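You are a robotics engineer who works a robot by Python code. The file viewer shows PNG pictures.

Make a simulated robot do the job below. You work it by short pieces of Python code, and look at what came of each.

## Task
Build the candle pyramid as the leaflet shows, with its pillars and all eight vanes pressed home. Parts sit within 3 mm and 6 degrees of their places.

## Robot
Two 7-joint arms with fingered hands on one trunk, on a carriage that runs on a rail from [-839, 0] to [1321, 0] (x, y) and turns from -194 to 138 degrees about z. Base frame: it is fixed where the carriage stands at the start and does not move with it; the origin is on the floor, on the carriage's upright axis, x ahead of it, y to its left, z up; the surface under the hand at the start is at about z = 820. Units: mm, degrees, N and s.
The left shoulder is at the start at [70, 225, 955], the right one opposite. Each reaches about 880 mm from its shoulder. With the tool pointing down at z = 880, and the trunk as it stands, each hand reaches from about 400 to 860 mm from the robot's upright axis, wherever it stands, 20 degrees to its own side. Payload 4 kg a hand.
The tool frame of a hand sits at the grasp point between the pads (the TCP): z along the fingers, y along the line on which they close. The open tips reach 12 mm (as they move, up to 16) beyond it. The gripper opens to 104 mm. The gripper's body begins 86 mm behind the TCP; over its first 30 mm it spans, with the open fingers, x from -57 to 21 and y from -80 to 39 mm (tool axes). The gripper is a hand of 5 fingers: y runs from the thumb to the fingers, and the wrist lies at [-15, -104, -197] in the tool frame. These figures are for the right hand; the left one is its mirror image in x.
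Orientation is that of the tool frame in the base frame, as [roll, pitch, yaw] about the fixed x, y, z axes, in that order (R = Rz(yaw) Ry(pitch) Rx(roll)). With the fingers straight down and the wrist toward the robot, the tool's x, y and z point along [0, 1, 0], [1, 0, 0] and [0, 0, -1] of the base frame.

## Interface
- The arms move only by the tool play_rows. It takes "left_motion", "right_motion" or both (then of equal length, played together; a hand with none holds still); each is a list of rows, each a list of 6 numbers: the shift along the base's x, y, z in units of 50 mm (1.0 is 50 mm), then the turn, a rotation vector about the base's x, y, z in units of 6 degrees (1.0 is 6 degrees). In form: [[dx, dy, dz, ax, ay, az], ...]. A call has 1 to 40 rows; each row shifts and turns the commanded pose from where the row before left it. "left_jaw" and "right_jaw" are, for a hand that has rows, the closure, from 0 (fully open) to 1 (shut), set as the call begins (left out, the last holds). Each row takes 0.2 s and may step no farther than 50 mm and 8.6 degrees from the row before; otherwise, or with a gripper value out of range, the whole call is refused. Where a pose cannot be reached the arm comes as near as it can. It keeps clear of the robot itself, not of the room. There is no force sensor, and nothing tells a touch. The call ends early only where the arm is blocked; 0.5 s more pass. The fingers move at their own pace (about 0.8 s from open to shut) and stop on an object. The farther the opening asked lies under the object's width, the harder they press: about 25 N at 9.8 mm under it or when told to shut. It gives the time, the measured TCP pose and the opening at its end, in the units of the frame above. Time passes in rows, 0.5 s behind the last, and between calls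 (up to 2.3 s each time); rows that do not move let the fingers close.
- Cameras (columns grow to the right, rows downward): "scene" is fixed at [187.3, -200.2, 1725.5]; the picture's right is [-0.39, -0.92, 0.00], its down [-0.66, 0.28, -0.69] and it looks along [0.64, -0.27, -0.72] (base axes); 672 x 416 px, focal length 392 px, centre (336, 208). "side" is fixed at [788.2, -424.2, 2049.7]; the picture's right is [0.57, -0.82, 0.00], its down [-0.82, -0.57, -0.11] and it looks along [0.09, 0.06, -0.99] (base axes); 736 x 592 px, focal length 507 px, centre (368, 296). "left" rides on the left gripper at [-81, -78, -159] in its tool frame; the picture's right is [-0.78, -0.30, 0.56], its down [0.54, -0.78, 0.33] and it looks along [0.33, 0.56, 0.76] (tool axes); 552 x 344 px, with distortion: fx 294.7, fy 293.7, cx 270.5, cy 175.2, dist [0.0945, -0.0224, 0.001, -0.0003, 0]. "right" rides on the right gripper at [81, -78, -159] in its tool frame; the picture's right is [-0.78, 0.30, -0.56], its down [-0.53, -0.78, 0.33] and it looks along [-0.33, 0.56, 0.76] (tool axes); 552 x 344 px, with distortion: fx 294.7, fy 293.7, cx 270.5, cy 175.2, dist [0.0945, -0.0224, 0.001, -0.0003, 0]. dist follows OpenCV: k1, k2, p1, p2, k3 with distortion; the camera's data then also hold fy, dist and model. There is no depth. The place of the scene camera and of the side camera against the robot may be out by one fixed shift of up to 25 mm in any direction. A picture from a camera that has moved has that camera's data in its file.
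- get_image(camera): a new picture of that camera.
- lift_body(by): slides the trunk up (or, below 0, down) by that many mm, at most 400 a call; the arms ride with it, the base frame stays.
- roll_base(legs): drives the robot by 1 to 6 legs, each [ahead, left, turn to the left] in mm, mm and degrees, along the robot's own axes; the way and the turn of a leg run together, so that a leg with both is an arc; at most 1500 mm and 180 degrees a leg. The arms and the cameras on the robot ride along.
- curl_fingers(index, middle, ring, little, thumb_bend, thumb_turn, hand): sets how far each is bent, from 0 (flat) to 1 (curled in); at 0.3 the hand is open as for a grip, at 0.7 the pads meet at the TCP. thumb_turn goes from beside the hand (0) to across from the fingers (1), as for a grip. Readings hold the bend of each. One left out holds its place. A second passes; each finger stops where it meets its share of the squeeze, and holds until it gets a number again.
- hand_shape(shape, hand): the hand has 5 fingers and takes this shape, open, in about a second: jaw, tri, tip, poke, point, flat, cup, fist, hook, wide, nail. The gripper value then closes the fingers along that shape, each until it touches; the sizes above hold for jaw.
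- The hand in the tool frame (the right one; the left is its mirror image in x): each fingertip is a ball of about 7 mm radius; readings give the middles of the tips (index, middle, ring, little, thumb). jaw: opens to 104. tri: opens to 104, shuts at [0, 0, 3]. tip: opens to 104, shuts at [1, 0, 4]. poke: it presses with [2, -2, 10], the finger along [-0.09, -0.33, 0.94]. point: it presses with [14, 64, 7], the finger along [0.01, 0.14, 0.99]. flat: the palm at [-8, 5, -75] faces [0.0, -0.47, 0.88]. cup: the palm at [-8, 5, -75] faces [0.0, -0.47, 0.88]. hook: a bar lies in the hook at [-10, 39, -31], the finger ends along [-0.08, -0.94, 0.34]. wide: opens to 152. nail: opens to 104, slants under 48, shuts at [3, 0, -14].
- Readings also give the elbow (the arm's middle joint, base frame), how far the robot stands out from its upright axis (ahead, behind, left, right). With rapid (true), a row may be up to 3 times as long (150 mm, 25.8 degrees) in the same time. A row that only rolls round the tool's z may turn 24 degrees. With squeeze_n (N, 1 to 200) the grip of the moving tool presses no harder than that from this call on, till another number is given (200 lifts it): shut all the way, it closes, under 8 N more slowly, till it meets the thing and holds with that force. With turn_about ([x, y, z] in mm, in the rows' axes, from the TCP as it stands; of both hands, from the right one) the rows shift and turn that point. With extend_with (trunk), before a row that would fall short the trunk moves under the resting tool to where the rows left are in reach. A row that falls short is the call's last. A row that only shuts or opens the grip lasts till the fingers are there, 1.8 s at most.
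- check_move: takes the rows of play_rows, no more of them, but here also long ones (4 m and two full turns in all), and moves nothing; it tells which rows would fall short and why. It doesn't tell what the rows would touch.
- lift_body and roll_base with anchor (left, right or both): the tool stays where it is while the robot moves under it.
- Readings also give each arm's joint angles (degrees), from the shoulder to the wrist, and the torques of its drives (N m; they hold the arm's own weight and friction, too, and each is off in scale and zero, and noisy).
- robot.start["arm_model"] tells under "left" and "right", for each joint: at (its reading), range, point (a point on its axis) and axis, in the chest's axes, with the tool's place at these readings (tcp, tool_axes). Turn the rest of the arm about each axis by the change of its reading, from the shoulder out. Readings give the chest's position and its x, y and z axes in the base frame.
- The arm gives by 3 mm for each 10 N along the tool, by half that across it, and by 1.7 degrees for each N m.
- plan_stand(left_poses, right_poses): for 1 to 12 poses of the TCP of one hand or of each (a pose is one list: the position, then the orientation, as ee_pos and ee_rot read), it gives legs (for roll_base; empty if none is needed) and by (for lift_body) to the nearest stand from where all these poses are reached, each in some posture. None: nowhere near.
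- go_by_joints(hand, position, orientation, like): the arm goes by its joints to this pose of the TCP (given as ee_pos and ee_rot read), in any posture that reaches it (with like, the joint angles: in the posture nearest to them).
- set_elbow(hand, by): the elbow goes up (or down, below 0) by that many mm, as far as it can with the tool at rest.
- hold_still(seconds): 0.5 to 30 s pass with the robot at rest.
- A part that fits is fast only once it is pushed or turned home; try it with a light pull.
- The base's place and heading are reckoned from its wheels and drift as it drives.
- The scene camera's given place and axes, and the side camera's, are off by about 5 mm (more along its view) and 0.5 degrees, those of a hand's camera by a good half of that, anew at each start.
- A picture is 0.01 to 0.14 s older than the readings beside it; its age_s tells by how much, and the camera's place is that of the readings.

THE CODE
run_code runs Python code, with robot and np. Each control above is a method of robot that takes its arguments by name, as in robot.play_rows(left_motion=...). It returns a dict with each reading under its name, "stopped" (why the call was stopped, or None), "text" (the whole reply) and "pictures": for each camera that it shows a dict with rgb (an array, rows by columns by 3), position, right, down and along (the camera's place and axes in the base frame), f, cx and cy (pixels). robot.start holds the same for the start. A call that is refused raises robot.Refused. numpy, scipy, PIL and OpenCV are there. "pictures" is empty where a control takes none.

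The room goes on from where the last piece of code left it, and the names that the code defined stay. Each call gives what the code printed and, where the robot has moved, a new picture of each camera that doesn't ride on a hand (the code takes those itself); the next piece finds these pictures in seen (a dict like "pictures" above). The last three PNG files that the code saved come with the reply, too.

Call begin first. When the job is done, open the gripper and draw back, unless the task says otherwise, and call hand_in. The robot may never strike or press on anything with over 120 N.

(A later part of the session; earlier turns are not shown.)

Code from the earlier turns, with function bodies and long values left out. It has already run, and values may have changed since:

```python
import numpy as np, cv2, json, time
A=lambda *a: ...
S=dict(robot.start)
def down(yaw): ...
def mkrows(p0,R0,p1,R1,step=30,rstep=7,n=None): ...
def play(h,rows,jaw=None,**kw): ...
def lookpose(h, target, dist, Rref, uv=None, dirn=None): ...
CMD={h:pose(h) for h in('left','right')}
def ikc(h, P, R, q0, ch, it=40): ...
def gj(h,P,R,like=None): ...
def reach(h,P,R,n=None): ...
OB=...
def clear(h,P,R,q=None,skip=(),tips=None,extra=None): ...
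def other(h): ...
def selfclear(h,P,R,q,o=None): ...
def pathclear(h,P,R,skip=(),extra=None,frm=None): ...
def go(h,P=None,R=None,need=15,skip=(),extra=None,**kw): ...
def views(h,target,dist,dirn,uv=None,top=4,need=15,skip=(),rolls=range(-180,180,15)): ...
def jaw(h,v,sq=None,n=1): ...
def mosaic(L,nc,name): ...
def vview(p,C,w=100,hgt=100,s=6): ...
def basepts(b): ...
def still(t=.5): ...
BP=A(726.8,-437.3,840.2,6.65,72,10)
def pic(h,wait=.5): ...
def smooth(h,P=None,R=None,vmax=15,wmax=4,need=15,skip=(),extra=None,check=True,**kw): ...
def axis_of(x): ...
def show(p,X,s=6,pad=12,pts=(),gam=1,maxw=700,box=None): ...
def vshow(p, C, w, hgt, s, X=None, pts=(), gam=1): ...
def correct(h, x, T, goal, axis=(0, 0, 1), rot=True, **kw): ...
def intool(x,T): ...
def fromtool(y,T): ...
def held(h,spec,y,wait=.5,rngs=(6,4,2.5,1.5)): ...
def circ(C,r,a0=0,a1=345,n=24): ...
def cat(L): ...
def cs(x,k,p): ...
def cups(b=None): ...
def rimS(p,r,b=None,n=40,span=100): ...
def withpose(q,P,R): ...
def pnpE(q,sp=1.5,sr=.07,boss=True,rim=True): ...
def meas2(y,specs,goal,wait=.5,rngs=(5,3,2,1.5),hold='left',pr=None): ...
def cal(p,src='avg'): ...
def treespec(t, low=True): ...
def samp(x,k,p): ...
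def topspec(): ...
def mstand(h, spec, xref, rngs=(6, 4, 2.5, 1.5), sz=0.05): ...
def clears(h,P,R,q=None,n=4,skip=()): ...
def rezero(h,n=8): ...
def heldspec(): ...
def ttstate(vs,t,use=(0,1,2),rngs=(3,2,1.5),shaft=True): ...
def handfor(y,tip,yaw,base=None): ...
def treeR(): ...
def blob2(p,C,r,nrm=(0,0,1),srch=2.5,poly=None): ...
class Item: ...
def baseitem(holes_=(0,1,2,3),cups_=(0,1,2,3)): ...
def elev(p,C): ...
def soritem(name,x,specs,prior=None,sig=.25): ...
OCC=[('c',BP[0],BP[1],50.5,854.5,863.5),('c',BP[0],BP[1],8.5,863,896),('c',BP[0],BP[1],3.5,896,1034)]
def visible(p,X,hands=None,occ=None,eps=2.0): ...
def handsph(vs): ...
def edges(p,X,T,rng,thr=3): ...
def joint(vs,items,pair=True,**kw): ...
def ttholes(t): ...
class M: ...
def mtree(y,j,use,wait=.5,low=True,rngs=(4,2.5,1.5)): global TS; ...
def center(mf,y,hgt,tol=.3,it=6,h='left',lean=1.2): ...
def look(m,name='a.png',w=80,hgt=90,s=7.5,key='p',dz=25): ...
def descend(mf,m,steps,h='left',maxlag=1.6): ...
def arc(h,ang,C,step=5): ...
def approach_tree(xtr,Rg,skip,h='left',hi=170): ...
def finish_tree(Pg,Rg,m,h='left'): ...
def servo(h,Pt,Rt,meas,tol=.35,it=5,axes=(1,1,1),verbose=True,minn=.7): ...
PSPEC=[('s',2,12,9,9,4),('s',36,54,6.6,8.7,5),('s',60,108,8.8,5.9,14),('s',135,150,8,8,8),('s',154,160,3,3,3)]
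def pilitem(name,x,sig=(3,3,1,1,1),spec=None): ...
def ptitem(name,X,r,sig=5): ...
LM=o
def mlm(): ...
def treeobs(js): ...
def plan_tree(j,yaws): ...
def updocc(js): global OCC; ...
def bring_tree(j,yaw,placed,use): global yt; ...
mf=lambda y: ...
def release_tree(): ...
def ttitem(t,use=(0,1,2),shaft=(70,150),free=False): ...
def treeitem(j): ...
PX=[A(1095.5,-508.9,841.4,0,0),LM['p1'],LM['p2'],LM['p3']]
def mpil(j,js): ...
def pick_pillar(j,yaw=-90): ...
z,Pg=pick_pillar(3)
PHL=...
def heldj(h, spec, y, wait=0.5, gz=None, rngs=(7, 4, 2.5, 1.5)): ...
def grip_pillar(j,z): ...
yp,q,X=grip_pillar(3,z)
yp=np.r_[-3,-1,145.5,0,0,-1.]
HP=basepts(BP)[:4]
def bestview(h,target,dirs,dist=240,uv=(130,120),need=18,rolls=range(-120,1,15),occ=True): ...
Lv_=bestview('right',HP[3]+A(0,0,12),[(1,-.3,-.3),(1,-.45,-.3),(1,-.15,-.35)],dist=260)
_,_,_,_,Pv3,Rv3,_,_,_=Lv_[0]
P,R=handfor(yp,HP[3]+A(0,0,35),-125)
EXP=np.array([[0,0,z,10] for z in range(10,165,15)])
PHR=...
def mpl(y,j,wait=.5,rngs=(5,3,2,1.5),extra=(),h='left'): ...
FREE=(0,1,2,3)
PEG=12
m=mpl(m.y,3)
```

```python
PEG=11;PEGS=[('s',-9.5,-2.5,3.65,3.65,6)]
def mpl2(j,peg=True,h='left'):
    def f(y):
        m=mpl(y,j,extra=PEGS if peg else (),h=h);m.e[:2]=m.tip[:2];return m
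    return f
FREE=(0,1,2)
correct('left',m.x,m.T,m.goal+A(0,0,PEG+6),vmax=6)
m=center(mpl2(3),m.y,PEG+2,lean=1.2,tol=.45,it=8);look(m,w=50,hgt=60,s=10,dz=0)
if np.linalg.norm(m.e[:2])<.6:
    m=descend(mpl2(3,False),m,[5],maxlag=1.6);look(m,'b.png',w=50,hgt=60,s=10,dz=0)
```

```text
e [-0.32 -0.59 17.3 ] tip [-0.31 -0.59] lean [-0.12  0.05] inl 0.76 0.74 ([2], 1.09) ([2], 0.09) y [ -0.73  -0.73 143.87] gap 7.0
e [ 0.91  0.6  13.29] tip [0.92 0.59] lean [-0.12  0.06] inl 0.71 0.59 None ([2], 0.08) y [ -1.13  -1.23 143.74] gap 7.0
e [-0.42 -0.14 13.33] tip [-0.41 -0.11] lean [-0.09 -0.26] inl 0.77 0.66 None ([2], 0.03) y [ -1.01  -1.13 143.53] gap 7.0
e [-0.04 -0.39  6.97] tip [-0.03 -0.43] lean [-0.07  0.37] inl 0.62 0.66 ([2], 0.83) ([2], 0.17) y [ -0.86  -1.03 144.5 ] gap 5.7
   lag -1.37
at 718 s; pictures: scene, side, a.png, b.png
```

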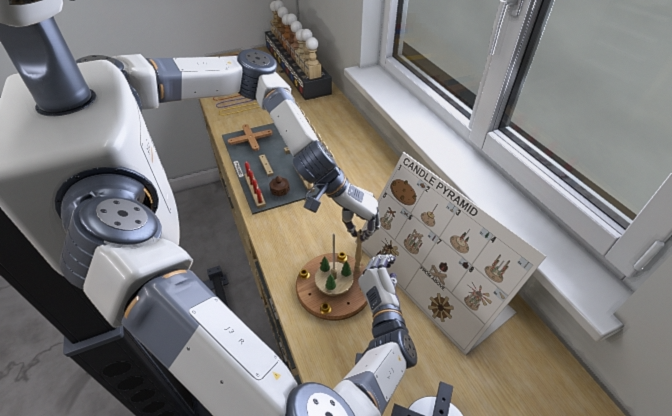

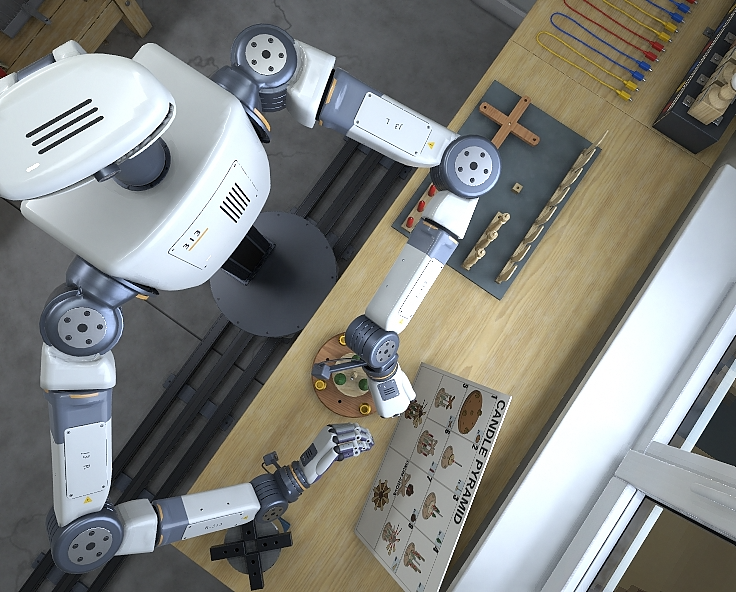

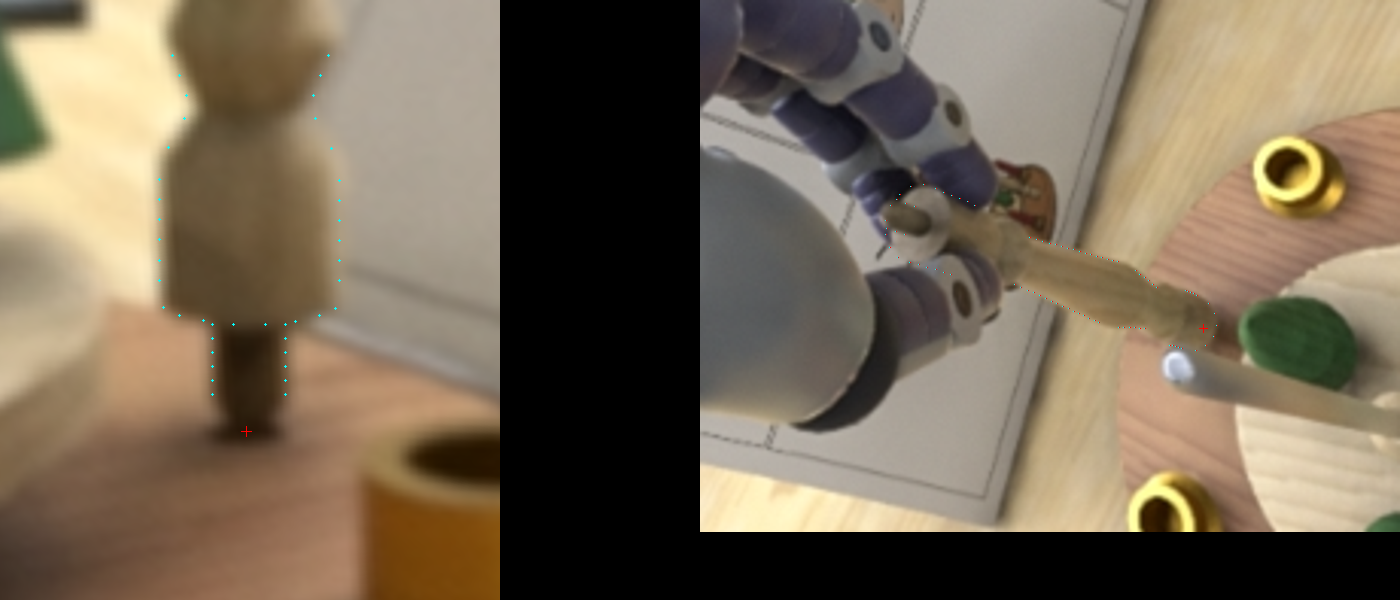

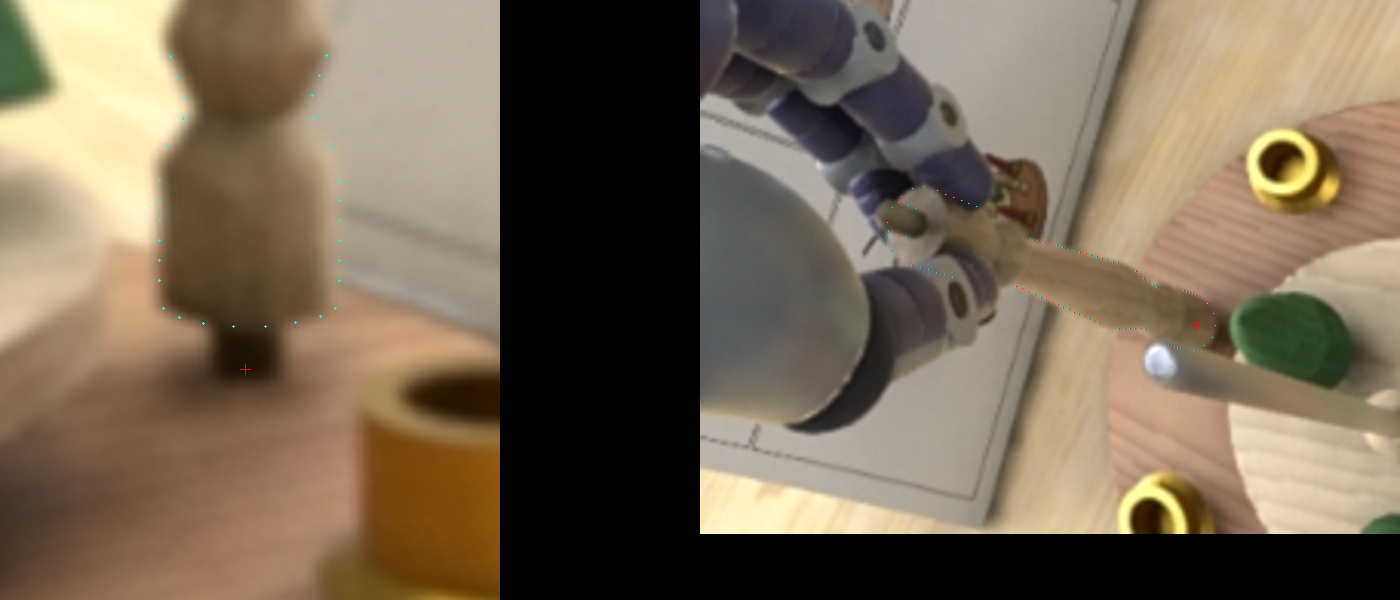

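```python
import inspect
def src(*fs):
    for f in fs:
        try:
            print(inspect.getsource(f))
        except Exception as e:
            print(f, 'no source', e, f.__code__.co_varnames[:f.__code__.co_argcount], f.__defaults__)
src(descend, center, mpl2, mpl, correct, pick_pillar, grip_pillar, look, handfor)
print(m.__dict__.keys())
print(S.keys())
```

```text
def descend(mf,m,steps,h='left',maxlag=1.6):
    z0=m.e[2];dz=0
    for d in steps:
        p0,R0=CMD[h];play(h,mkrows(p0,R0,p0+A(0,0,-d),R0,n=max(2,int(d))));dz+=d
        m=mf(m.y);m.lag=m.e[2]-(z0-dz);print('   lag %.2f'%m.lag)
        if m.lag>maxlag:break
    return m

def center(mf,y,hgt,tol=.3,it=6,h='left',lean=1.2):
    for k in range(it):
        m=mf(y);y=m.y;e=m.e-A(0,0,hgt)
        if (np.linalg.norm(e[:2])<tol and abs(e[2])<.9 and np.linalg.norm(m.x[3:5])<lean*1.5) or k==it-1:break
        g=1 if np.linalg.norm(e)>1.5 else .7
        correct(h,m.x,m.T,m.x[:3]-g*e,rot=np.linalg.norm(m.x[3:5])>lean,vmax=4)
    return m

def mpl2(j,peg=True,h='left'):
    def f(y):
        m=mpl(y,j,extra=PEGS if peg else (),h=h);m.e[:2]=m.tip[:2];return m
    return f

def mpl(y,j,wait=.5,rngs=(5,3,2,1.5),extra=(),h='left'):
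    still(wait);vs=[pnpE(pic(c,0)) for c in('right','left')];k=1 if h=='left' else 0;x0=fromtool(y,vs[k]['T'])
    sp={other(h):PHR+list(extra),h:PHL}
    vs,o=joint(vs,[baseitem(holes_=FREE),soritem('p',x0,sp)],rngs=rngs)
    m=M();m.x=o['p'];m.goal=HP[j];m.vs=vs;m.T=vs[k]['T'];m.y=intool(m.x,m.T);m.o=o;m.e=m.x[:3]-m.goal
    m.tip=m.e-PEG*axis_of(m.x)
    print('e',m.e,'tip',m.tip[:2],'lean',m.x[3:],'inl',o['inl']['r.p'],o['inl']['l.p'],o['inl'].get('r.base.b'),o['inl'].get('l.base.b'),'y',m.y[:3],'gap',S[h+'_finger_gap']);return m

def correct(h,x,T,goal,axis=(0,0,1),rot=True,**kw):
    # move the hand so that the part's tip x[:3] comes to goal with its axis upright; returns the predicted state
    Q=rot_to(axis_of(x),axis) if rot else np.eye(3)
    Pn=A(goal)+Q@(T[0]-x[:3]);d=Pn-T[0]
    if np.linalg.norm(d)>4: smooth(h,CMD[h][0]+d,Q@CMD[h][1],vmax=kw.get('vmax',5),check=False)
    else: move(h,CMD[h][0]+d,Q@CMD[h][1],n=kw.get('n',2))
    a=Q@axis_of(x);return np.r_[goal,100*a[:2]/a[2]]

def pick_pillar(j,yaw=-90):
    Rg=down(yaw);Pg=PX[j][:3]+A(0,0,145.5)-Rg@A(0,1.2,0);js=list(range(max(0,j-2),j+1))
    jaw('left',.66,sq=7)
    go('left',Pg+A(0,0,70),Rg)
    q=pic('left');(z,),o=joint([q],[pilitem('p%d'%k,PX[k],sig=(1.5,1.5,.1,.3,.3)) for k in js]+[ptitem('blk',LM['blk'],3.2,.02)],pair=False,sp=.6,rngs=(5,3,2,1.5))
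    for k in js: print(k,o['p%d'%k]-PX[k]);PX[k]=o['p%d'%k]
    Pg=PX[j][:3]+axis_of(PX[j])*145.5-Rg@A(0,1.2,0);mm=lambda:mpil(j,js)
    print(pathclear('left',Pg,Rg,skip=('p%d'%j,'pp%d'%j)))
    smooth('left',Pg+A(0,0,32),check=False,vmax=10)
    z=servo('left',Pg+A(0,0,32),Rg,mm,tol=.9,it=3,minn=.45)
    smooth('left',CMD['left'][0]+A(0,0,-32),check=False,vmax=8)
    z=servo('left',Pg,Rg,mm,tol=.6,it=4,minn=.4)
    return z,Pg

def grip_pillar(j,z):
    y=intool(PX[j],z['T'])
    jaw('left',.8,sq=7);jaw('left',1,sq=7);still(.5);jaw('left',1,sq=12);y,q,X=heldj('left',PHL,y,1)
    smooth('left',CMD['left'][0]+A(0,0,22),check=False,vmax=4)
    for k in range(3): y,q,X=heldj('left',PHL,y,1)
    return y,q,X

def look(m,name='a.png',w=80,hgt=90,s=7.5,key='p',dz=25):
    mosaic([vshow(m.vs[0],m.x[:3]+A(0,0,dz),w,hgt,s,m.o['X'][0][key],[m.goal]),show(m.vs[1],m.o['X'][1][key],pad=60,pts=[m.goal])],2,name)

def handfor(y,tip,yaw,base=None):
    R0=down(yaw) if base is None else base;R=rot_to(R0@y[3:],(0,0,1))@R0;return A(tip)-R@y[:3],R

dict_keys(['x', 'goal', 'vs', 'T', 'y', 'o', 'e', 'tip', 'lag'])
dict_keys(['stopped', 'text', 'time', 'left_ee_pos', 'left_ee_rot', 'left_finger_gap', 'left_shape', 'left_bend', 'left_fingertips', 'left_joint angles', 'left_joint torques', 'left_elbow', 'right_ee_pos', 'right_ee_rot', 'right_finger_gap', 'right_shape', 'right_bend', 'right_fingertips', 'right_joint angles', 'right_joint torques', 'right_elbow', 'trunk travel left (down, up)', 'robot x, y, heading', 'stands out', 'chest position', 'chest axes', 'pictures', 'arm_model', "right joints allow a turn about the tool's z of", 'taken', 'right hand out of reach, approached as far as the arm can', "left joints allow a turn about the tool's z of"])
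at 718 s; pictures: none, as the robot has not moved
```

```python
print(CMD['left'][0], S['left_ee_pos'], S['left_joint torques'])
m=descend(mpl2(3,False),m,[2,2,1.5,1.5])
print(CMD['left'][0], S['left_ee_pos'], S['left_joint torques'])
look(m)
```

```text
[ 734.67 -508.27  991.17] [735.3, -506.1, 991.0] [18.0, -0.64, 5.2, 0.83, -0.82, 0.41, -0.01]
e [-0.01 -0.44  4.82] tip [-0.01 -0.47] lean [-0.01  0.32] inl 0.65 0.64 ([2], 0.88) ([2], 0.13) y [ -0.79  -1.02 144.47] gap 5.7
   lag -0.15
e [-0.21  0.51  4.03] tip [-0.2   0.51] lean [-0.07 -0.03] inl 0.7 0.58 None ([2], 0.09) y [ -1.43  -1.67 144.2 ] gap 5.7
   lag 1.06
e [-0.01 -0.35  1.23] tip [-0.   -0.38] lean [-0.03  0.28] inl 0.61 0.62 ([2], 0.77) ([2], 0.11) y [ -0.8   -1.07 144.75] gap 5.7
   lag -0.24
e [-0.19  0.77  0.52] tip [-0.19  0.79] lean [-0.02 -0.17] inl 0.73 0.58 None ([2], 0.11) y [ -1.62  -1.92 144.24] gap 5.7
   lag 0.55
[ 734.67 -508.27  984.17] [735.5, -507.7, 984.8] [17.85, -1.65, 5.86, 0.42, -0.88, 0.37, -0.03]
at 722 s; pictures: scene, side, a.png
```

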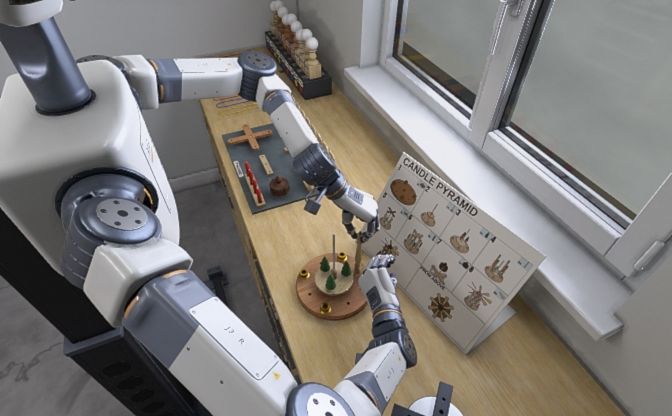

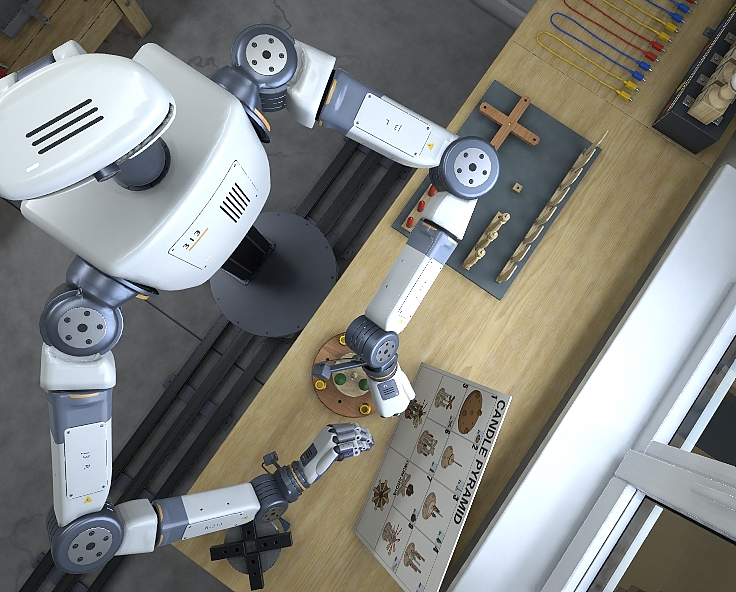

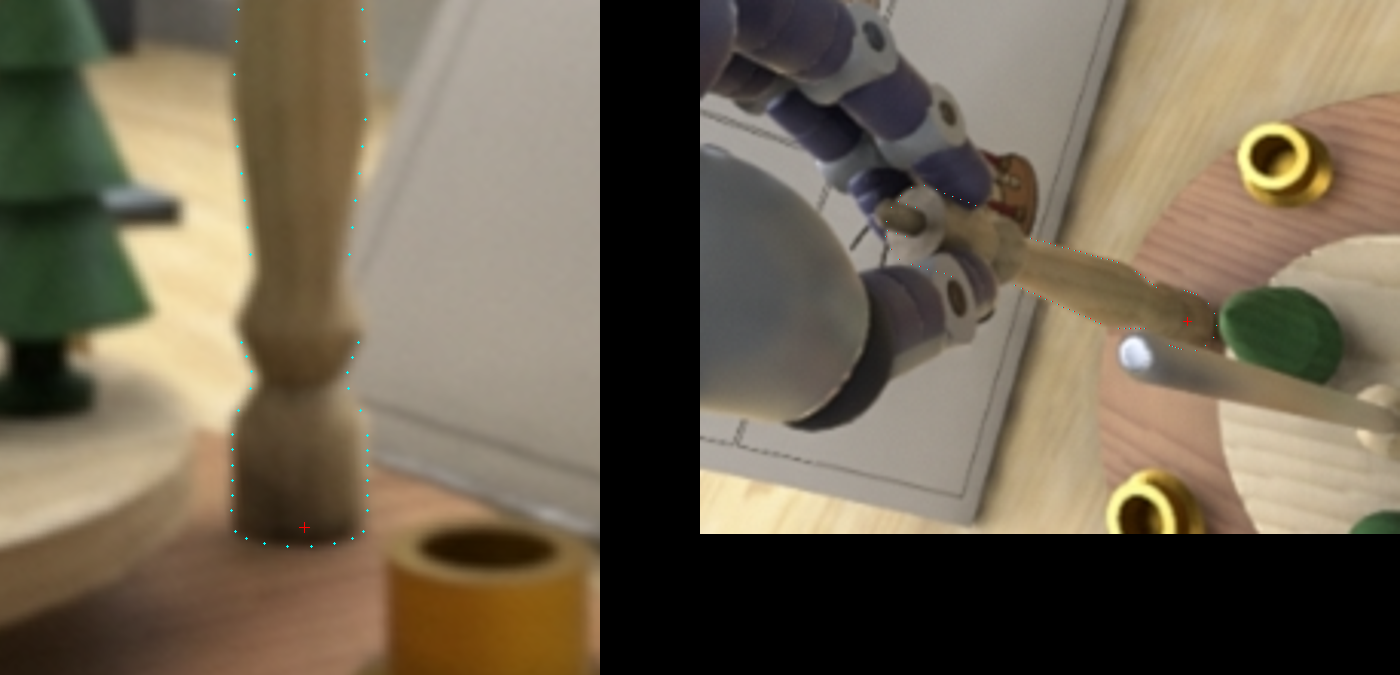

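```python
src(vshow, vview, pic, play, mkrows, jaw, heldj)
import cv2
def vshift(a,b):
    # sub-pixel shift of b against a (grey, same size)
    a=cv2.cvtColor(np.ascontiguousarray(a).astype(np.uint8),cv2.COLOR_RGB2GRAY).astype(np.float32);b=cv2.cvtColor(np.ascontiguousarray(b).astype(np.uint8),cv2.COLOR_RGB2GRAY).astype(np.float32)
    W=np.eye(2,3,dtype=np.float32)
    try: cc,W=cv2.findTransformECC(a,b,W,cv2.MOTION_TRANSLATION,(3,100,1e-5),None,3)
    except Exception as e: return np.array([np.nan,np.nan,0])
    return np.array([W[0,2],W[1,2],cc])
ref=m.vs[0]
print(ref.keys())
```

```text
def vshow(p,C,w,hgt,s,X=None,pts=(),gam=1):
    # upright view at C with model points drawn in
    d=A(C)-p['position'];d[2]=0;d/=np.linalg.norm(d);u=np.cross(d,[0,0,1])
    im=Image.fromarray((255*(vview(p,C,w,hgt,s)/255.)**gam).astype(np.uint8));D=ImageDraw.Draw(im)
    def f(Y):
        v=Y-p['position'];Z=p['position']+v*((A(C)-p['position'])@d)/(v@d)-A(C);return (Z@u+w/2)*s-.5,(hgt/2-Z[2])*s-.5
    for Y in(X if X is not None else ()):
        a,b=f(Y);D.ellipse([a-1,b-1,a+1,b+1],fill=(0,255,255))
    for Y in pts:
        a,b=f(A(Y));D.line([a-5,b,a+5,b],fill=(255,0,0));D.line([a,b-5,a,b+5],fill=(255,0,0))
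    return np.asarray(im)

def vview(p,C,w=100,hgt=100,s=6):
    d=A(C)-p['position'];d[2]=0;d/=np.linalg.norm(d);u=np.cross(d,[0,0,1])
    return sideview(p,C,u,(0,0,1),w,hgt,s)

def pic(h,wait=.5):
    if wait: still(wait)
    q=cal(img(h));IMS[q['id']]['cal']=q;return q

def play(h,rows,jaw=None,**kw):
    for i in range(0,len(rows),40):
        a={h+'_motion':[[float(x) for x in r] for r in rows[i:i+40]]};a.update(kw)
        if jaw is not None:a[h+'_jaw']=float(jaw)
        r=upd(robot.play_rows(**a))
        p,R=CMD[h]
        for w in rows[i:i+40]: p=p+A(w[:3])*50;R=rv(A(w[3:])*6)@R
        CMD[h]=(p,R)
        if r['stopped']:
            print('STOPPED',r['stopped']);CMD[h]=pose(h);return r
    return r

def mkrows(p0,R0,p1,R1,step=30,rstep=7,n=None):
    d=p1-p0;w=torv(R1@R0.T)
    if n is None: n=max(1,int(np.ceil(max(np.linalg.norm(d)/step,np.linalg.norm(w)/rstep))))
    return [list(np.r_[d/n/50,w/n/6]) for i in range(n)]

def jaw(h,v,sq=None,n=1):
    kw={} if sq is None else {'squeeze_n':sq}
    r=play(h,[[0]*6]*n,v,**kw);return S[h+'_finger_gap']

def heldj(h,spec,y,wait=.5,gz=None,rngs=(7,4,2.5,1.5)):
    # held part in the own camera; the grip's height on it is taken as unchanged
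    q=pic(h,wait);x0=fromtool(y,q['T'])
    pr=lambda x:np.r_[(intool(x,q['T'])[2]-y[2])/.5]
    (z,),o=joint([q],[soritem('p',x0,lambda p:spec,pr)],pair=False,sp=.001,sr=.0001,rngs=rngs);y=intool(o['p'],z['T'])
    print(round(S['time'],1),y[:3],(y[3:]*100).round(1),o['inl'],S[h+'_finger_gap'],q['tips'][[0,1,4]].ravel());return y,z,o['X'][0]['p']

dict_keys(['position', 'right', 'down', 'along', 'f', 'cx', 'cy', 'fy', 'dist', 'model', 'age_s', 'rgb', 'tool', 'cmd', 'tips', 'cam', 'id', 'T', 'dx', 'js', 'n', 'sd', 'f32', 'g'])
at 722 s; pictures: none, as the robot has not moved
```

```python
def track(ref,q,j,cup):
    # shift (right, up) of pillar j's bead region and of a cup, both seen through the reference camera pose
    q2=dict(ref);q2['rgb']=q['rgb'];q2.pop('f32',None);q2.pop('g',None)
    s=8;out=[]
    for C,w,hg in((HP[j]+A(0,0,26),15,22),(cup,26,18)):
        a=vview(ref,C,w,hg,s);b=vview(q2,C,w,hg,s);r=vshift(a,b);out.append([r[0]/s,-r[1]/s,r[2]])
    return np.array(out)
print(cups())
cupc=min(cups(),key=lambda c:np.linalg.norm(A(c)[:2]-A(675,-500)))
q=pic('right');print(track(ref,q,3,cupc))
ims=[vview(ref,HP[3]+A(0,0,8),36,36,12)]
for d in(2,2,2):
    p0,R0=CMD['left'];play('left',mkrows(p0,R0,p0+A(0,0,-d),R0,n=2));q=pic('right')
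    print(CMD['left'][0],S['left_ee_pos'],S['left_finger_gap'],S['left_joint torques'],track(ref,q,3,cupc).round(2).tolist())
    q2=dict(ref);q2['rgb']=q['rgb'];q2.pop('f32',None);ims.append(vview(q2,HP[3]+A(0,0,8),36,36,12))
mosaic(ims,4,'a.png')
```

```text
[[ 778.3  -372.21  856.2 ]
 [ 661.71 -385.8   856.2 ]
 [ 675.3  -502.39  856.2 ]
 [ 791.89 -488.8   856.2 ]]
[[-0.02  0.08  1.  ]
 [-0.01  0.01  1.  ]]
[ 734.67 -508.27  982.17] [734.6, -507.1, 984.8] 5.6 [16.5, -0.79, 4.45, 0.6, -0.74, 0.14, 0.02] [[0.36, -0.41, 0.99], [0.41, -0.1, 1.0]]
[ 734.67 -508.27  980.17] [734.5, -507.3, 984.6] 5.6 [15.97, -0.4, 3.63, 0.28, -0.62, -0.02, -0.05] [[0.26, -1.04, 0.99], [0.31, -0.65, 0.99]]
[ 734.67 -508.27  978.17] [734.5, -507.3, 984.4] 5.6 [14.84, -0.56, 3.13, 0.08, -0.23, -0.1, -0.01] [[0.4, -1.01, 0.99], [0.43, -0.66, 0.99]]
at 726 s; pictures: scene, side, a.png
```

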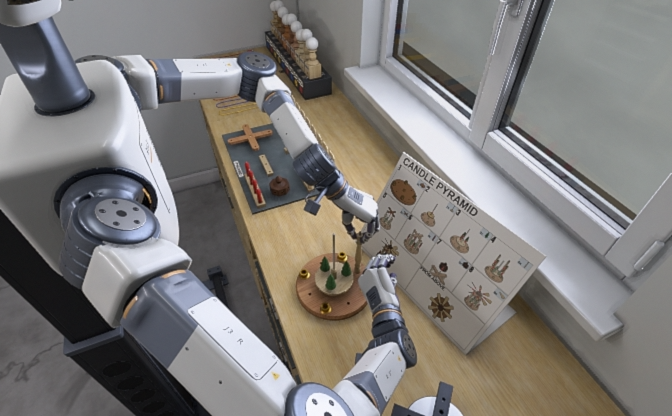

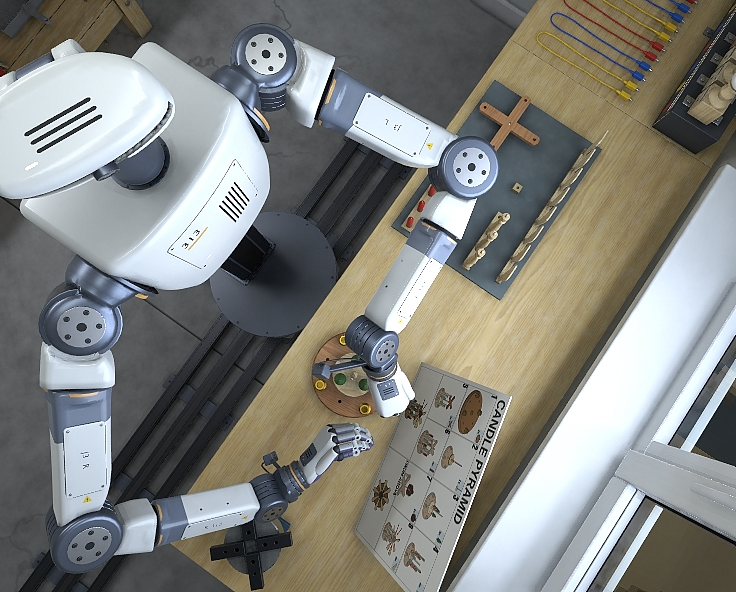

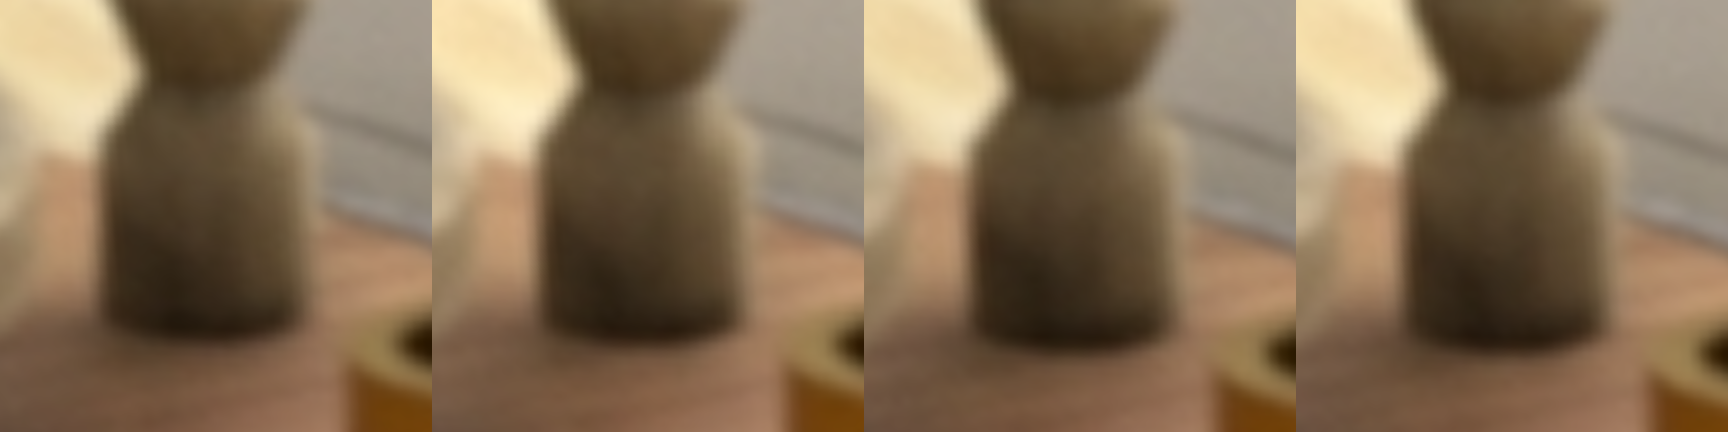

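```python
def track3(ref,q,Cs):
    q2=dict(ref);q2['rgb']=q['rgb'];q2.pop('f32',None);q2.pop('g',None)
    s=8;out=[]
    for C,w,hg in Cs:
        a=vview(ref,C,w,hg,s);b=vview(q2,C,w,hg,s);r=vshift(a,b);out.append([r[0]/s,-r[1]/s,r[2]])
    return np.array(out)
d=HP[3]-ref['position'];d[2]=0;d/=np.linalg.norm(d);u=np.cross(d,[0,0,1])
Cs=[(HP[3]+A(0,0,26),15,22),(cupc,26,18),(HP[3]+u*30+A(0,0,25),25,40)]
ims=[]
for dz in(5,2,1.5,1):
    p0,R0=CMD['left'];play('left',mkrows(p0,R0,p0+A(0,0,dz),R0,n=2));q=pic('right')
    print(CMD['left'][0],S['left_ee_pos'],S['left_finger_gap'],S['left_joint torques'],track3(ref,q,Cs).round(2).tolist())
    q2=dict(ref);q2['rgb']=q['rgb'];q2.pop('f32',None);ims.append(vview(q2,HP[3]+A(0,0,8),36,36,12))
mosaic(ims,4,'a.png')
```

```text
[ 734.67 -508.27  983.17] [734.9, -507.1, 984.8] 6.1 [16.53, 0.29, 4.97, 0.65, -0.65, -0.11, -0.06] [[-0.17, -0.89, 0.98], [-0.21, -0.53, 0.99], [-0.42, -0.53, 0.96]]
[ 734.67 -508.27  985.17] [735.9, -507.8, 983.7] 6.1 [19.2, -0.95, 6.24, 0.92, -1.15, 0.37, 0.04] [[-0.34, -0.46, 1.0], [-0.2, -0.08, 0.99], [0.2, -0.57, 0.92]]
[ 734.67 -508.27  986.67] [735.7, -507.8, 985.8] 6.1 [19.71, -0.87, 6.57, 1.22, -1.45, 0.47, 0.03] [[-0.38, -0.03, 0.99], [-0.2, 0.18, 0.97], [0.74, -0.6, 0.99]]
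[ 734.67 -508.27  987.67] [734.3, -507.2, 987.3] 6.0 [19.61, -1.24, 6.75, 1.18, -1.36, 0.51, 0.05] [[0.71, 1.18, 0.99], [0.85, 1.25, 0.97], [1.25, -0.68, 0.99]]
at 730 s; pictures: scene, side, a.png
```

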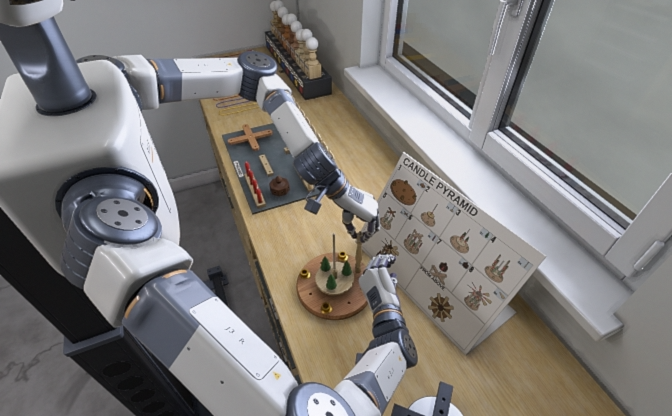

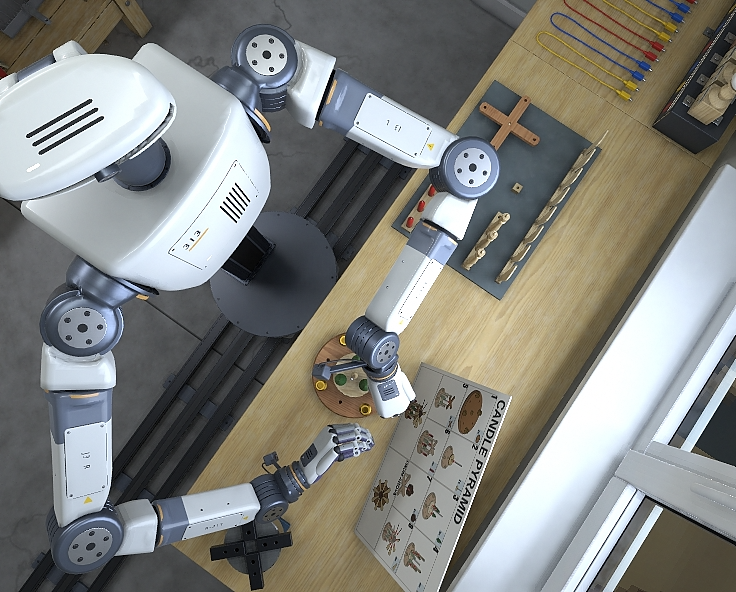

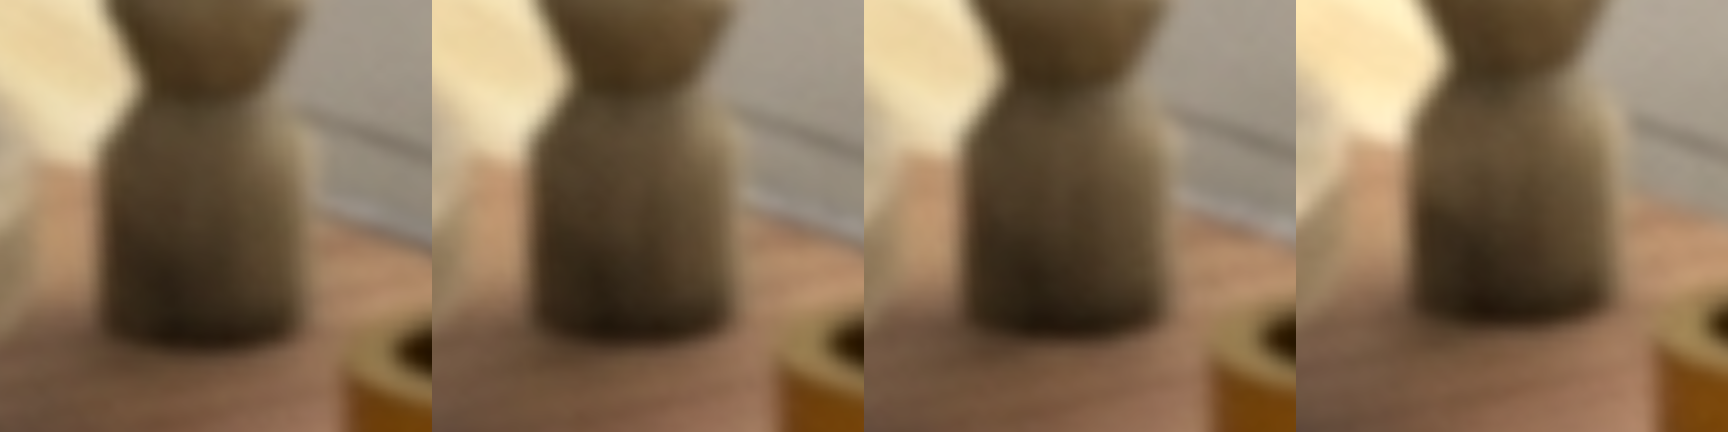

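```python
for dz in(-3,-7,6.3):
    p0,R0=CMD['left'];play('left',mkrows(p0,R0,p0+A(0,0,dz),R0,n=4));q=pic('right')
    print(CMD['left'][0],S['left_ee_pos'],S['left_finger_gap'],S['left_joint torques'],track3(ref,q,Cs).round(2).tolist())
jaw('left',.8,sq=7);jaw('left',.66);q=pic('right');print(track3(ref,q,Cs).round(2).tolist())
smooth('left',CMD['left'][0]+A(0,0,70),check=False,vmax=12)
print(OB.keys());print(OCC);print(OB['p2'],OB['pp2']);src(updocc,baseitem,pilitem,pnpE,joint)
```

```text
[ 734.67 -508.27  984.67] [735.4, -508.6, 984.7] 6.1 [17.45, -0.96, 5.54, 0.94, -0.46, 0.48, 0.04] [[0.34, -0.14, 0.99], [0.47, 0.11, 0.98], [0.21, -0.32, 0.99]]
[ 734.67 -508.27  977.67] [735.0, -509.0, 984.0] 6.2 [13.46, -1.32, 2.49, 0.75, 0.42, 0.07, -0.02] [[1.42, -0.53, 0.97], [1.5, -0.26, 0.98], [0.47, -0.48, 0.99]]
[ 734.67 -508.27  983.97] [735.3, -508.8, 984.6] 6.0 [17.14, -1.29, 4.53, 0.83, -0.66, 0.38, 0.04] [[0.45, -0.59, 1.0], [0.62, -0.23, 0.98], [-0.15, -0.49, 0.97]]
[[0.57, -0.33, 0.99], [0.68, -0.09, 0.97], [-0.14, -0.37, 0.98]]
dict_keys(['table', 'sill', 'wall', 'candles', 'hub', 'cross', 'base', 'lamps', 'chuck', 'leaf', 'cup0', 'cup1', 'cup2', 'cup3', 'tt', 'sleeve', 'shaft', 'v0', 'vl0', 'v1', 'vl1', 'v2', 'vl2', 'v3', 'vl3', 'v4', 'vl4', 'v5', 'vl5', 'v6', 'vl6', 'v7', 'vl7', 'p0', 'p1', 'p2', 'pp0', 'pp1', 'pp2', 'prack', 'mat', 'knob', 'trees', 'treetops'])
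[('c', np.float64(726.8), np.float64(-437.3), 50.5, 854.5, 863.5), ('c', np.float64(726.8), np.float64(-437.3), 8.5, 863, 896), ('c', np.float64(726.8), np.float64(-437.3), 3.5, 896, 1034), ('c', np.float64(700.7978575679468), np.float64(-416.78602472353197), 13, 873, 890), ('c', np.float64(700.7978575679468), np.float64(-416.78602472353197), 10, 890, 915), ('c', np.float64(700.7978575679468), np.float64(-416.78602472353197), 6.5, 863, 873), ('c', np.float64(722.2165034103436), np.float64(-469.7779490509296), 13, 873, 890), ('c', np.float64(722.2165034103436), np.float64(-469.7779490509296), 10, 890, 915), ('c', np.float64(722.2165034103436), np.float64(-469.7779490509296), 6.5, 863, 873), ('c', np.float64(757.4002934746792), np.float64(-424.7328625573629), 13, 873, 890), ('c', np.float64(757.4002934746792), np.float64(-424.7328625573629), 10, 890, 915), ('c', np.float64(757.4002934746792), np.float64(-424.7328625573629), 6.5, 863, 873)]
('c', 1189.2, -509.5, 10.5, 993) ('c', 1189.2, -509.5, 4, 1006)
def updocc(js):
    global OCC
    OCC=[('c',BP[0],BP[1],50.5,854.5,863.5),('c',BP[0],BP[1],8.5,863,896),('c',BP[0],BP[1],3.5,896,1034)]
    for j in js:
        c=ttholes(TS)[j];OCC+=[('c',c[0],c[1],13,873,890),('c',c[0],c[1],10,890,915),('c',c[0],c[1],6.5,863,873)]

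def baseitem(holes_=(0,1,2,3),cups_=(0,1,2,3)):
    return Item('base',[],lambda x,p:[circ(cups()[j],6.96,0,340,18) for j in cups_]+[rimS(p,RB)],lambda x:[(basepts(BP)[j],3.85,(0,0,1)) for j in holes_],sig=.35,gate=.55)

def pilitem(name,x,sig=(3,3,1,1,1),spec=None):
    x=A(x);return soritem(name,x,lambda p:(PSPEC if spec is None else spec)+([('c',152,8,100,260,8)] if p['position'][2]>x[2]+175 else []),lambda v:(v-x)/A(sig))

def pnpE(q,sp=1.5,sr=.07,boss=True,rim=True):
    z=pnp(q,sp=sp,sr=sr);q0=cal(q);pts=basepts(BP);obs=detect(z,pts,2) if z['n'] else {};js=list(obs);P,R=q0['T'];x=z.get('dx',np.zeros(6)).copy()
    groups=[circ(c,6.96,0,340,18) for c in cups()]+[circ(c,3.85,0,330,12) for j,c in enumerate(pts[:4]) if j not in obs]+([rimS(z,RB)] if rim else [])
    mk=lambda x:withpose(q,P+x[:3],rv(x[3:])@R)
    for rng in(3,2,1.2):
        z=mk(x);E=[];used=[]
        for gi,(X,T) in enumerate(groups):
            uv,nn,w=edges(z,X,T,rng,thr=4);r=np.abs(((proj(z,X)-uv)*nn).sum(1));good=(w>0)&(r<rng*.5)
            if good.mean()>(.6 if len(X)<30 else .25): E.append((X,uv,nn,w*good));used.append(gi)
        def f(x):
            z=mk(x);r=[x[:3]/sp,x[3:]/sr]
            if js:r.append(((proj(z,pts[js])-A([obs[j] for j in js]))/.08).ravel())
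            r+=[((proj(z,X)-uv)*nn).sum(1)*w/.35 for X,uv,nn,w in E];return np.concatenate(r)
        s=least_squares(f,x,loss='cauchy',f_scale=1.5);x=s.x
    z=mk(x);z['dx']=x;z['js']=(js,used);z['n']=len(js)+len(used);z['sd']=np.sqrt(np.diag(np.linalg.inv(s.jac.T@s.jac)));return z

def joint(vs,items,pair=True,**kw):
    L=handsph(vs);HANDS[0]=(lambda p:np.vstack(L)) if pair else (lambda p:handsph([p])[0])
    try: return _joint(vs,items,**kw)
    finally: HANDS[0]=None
at 740 s; pictures: scene, side
```

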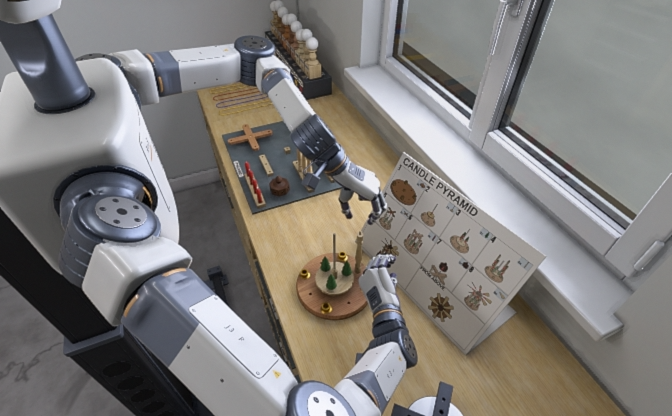

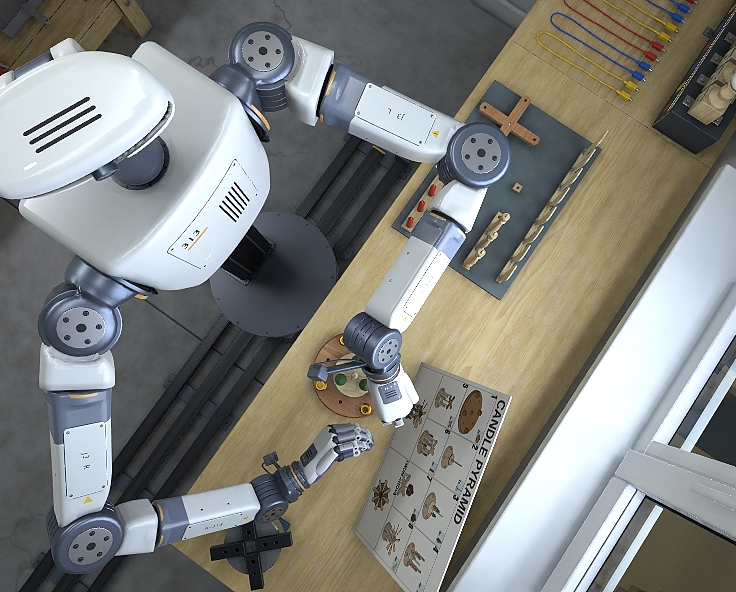

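```python
def addpil(j):
    c=HP[j];OB['P%d'%j]=('c',c[0],c[1],10.5,993);OB['PP%d'%j]=('c',c[0],c[1],4,1005)
    OCC.extend([('c',c[0],c[1],9,840,992),('c',c[0],c[1],3.2,992,1004)])
addpil(3)
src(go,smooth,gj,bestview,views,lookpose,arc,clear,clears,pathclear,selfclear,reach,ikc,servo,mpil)
print(HP,PSPEC,PHL,PHR,PEGS)
```

```text
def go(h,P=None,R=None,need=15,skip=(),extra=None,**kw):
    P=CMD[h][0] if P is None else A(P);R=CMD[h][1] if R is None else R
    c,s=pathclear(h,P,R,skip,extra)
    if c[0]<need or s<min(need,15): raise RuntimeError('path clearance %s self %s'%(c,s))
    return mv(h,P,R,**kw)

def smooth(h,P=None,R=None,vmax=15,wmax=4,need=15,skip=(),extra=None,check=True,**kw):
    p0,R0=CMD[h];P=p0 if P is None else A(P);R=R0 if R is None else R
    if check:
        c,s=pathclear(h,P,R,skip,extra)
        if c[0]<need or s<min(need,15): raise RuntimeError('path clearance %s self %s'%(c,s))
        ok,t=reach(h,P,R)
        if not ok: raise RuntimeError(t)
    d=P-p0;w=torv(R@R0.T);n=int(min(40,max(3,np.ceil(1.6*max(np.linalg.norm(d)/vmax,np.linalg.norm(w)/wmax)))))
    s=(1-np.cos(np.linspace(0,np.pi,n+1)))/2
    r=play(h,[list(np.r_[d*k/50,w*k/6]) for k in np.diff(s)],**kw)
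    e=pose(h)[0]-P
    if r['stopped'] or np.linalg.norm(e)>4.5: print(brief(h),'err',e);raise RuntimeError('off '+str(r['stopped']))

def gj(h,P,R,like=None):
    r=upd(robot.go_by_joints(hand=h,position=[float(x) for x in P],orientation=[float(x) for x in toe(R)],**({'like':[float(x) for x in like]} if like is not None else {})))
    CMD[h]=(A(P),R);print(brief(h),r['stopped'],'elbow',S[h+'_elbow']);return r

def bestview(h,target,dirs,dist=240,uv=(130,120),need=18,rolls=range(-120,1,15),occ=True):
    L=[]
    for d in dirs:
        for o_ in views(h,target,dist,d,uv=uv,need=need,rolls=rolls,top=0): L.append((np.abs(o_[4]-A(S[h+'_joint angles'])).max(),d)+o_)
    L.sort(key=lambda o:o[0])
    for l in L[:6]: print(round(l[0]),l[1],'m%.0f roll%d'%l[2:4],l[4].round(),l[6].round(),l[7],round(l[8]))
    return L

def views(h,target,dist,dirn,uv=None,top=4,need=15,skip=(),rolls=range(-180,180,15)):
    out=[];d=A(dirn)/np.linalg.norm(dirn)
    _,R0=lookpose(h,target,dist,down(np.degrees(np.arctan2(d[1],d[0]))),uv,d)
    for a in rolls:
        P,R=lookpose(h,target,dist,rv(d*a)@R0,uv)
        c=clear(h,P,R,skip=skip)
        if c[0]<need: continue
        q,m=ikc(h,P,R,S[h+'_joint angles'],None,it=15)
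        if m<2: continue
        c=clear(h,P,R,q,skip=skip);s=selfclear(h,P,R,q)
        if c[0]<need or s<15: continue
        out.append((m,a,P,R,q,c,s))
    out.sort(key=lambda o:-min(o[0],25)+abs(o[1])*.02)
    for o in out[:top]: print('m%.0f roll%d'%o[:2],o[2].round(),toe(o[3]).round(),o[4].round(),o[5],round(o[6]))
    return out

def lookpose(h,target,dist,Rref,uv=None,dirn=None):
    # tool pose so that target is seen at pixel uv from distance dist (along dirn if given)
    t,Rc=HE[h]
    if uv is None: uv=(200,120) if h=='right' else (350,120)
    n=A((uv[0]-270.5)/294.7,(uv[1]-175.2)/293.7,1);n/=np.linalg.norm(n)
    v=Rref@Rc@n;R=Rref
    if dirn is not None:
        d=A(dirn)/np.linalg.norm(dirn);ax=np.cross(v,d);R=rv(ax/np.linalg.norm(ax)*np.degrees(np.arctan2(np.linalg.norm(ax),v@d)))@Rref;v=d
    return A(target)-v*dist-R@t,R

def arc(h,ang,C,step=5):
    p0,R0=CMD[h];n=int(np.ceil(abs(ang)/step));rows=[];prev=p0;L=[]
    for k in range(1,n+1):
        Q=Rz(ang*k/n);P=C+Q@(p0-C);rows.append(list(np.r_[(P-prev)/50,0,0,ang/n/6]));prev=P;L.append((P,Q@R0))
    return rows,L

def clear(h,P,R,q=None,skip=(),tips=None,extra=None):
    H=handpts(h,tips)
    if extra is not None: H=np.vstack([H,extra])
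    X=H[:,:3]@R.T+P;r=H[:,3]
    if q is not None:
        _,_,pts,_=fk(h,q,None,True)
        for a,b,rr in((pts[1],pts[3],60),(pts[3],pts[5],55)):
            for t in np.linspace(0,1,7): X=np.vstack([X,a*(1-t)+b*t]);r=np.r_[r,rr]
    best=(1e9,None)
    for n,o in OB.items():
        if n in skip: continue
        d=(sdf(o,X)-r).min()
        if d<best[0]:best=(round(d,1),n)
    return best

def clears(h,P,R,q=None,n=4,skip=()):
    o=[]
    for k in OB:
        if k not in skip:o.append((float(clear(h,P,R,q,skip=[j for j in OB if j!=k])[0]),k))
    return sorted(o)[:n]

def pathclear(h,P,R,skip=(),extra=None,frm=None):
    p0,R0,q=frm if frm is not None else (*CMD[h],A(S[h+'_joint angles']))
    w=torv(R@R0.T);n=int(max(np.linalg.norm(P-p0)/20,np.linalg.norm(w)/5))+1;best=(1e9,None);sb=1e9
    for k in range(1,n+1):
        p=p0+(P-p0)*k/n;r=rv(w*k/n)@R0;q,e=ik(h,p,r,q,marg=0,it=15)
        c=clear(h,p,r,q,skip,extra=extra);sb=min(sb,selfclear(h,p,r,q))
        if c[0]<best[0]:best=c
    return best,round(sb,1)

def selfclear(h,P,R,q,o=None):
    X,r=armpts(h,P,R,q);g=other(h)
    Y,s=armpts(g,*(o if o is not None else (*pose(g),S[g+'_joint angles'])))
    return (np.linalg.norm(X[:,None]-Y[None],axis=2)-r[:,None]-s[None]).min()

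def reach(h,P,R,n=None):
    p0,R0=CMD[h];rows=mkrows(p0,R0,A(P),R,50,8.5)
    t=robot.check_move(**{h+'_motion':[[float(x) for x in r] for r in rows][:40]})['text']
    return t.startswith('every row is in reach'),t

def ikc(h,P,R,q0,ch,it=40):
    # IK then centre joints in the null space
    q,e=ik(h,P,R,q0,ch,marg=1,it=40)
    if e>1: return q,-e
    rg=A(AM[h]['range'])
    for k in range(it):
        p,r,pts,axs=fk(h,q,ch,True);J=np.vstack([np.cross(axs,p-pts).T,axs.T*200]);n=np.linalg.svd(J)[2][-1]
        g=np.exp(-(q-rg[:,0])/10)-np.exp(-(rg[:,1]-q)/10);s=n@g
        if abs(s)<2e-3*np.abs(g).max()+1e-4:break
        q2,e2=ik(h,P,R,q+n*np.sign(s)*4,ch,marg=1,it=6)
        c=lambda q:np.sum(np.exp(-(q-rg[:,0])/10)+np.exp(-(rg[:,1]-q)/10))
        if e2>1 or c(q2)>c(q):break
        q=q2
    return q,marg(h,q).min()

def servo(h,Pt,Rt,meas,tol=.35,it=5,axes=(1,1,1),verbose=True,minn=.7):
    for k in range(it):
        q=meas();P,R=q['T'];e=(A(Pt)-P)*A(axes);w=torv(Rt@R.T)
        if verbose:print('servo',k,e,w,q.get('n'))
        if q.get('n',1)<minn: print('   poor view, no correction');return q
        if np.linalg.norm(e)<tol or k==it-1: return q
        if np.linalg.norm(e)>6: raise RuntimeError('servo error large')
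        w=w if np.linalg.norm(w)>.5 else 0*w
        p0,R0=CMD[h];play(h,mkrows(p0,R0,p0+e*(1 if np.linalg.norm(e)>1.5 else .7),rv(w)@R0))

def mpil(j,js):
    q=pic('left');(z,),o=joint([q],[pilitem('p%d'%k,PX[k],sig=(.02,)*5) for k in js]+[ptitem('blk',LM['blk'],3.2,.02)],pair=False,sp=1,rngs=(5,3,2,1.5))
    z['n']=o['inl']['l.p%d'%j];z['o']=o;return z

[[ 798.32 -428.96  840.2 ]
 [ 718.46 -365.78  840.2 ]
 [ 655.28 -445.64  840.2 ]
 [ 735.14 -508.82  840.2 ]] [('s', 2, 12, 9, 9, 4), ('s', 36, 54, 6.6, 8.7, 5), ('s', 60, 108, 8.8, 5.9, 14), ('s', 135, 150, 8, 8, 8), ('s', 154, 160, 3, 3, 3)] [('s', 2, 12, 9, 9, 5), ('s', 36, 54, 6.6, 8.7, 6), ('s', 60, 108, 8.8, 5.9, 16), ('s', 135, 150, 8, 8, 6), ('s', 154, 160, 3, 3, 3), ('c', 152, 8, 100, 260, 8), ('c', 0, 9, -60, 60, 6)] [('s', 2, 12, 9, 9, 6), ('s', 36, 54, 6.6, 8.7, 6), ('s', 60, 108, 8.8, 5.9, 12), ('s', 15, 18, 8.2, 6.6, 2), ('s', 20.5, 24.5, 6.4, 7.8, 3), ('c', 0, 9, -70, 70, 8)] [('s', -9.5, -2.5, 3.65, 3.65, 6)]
at 740 s; pictures: none, as the robot has not moved
```

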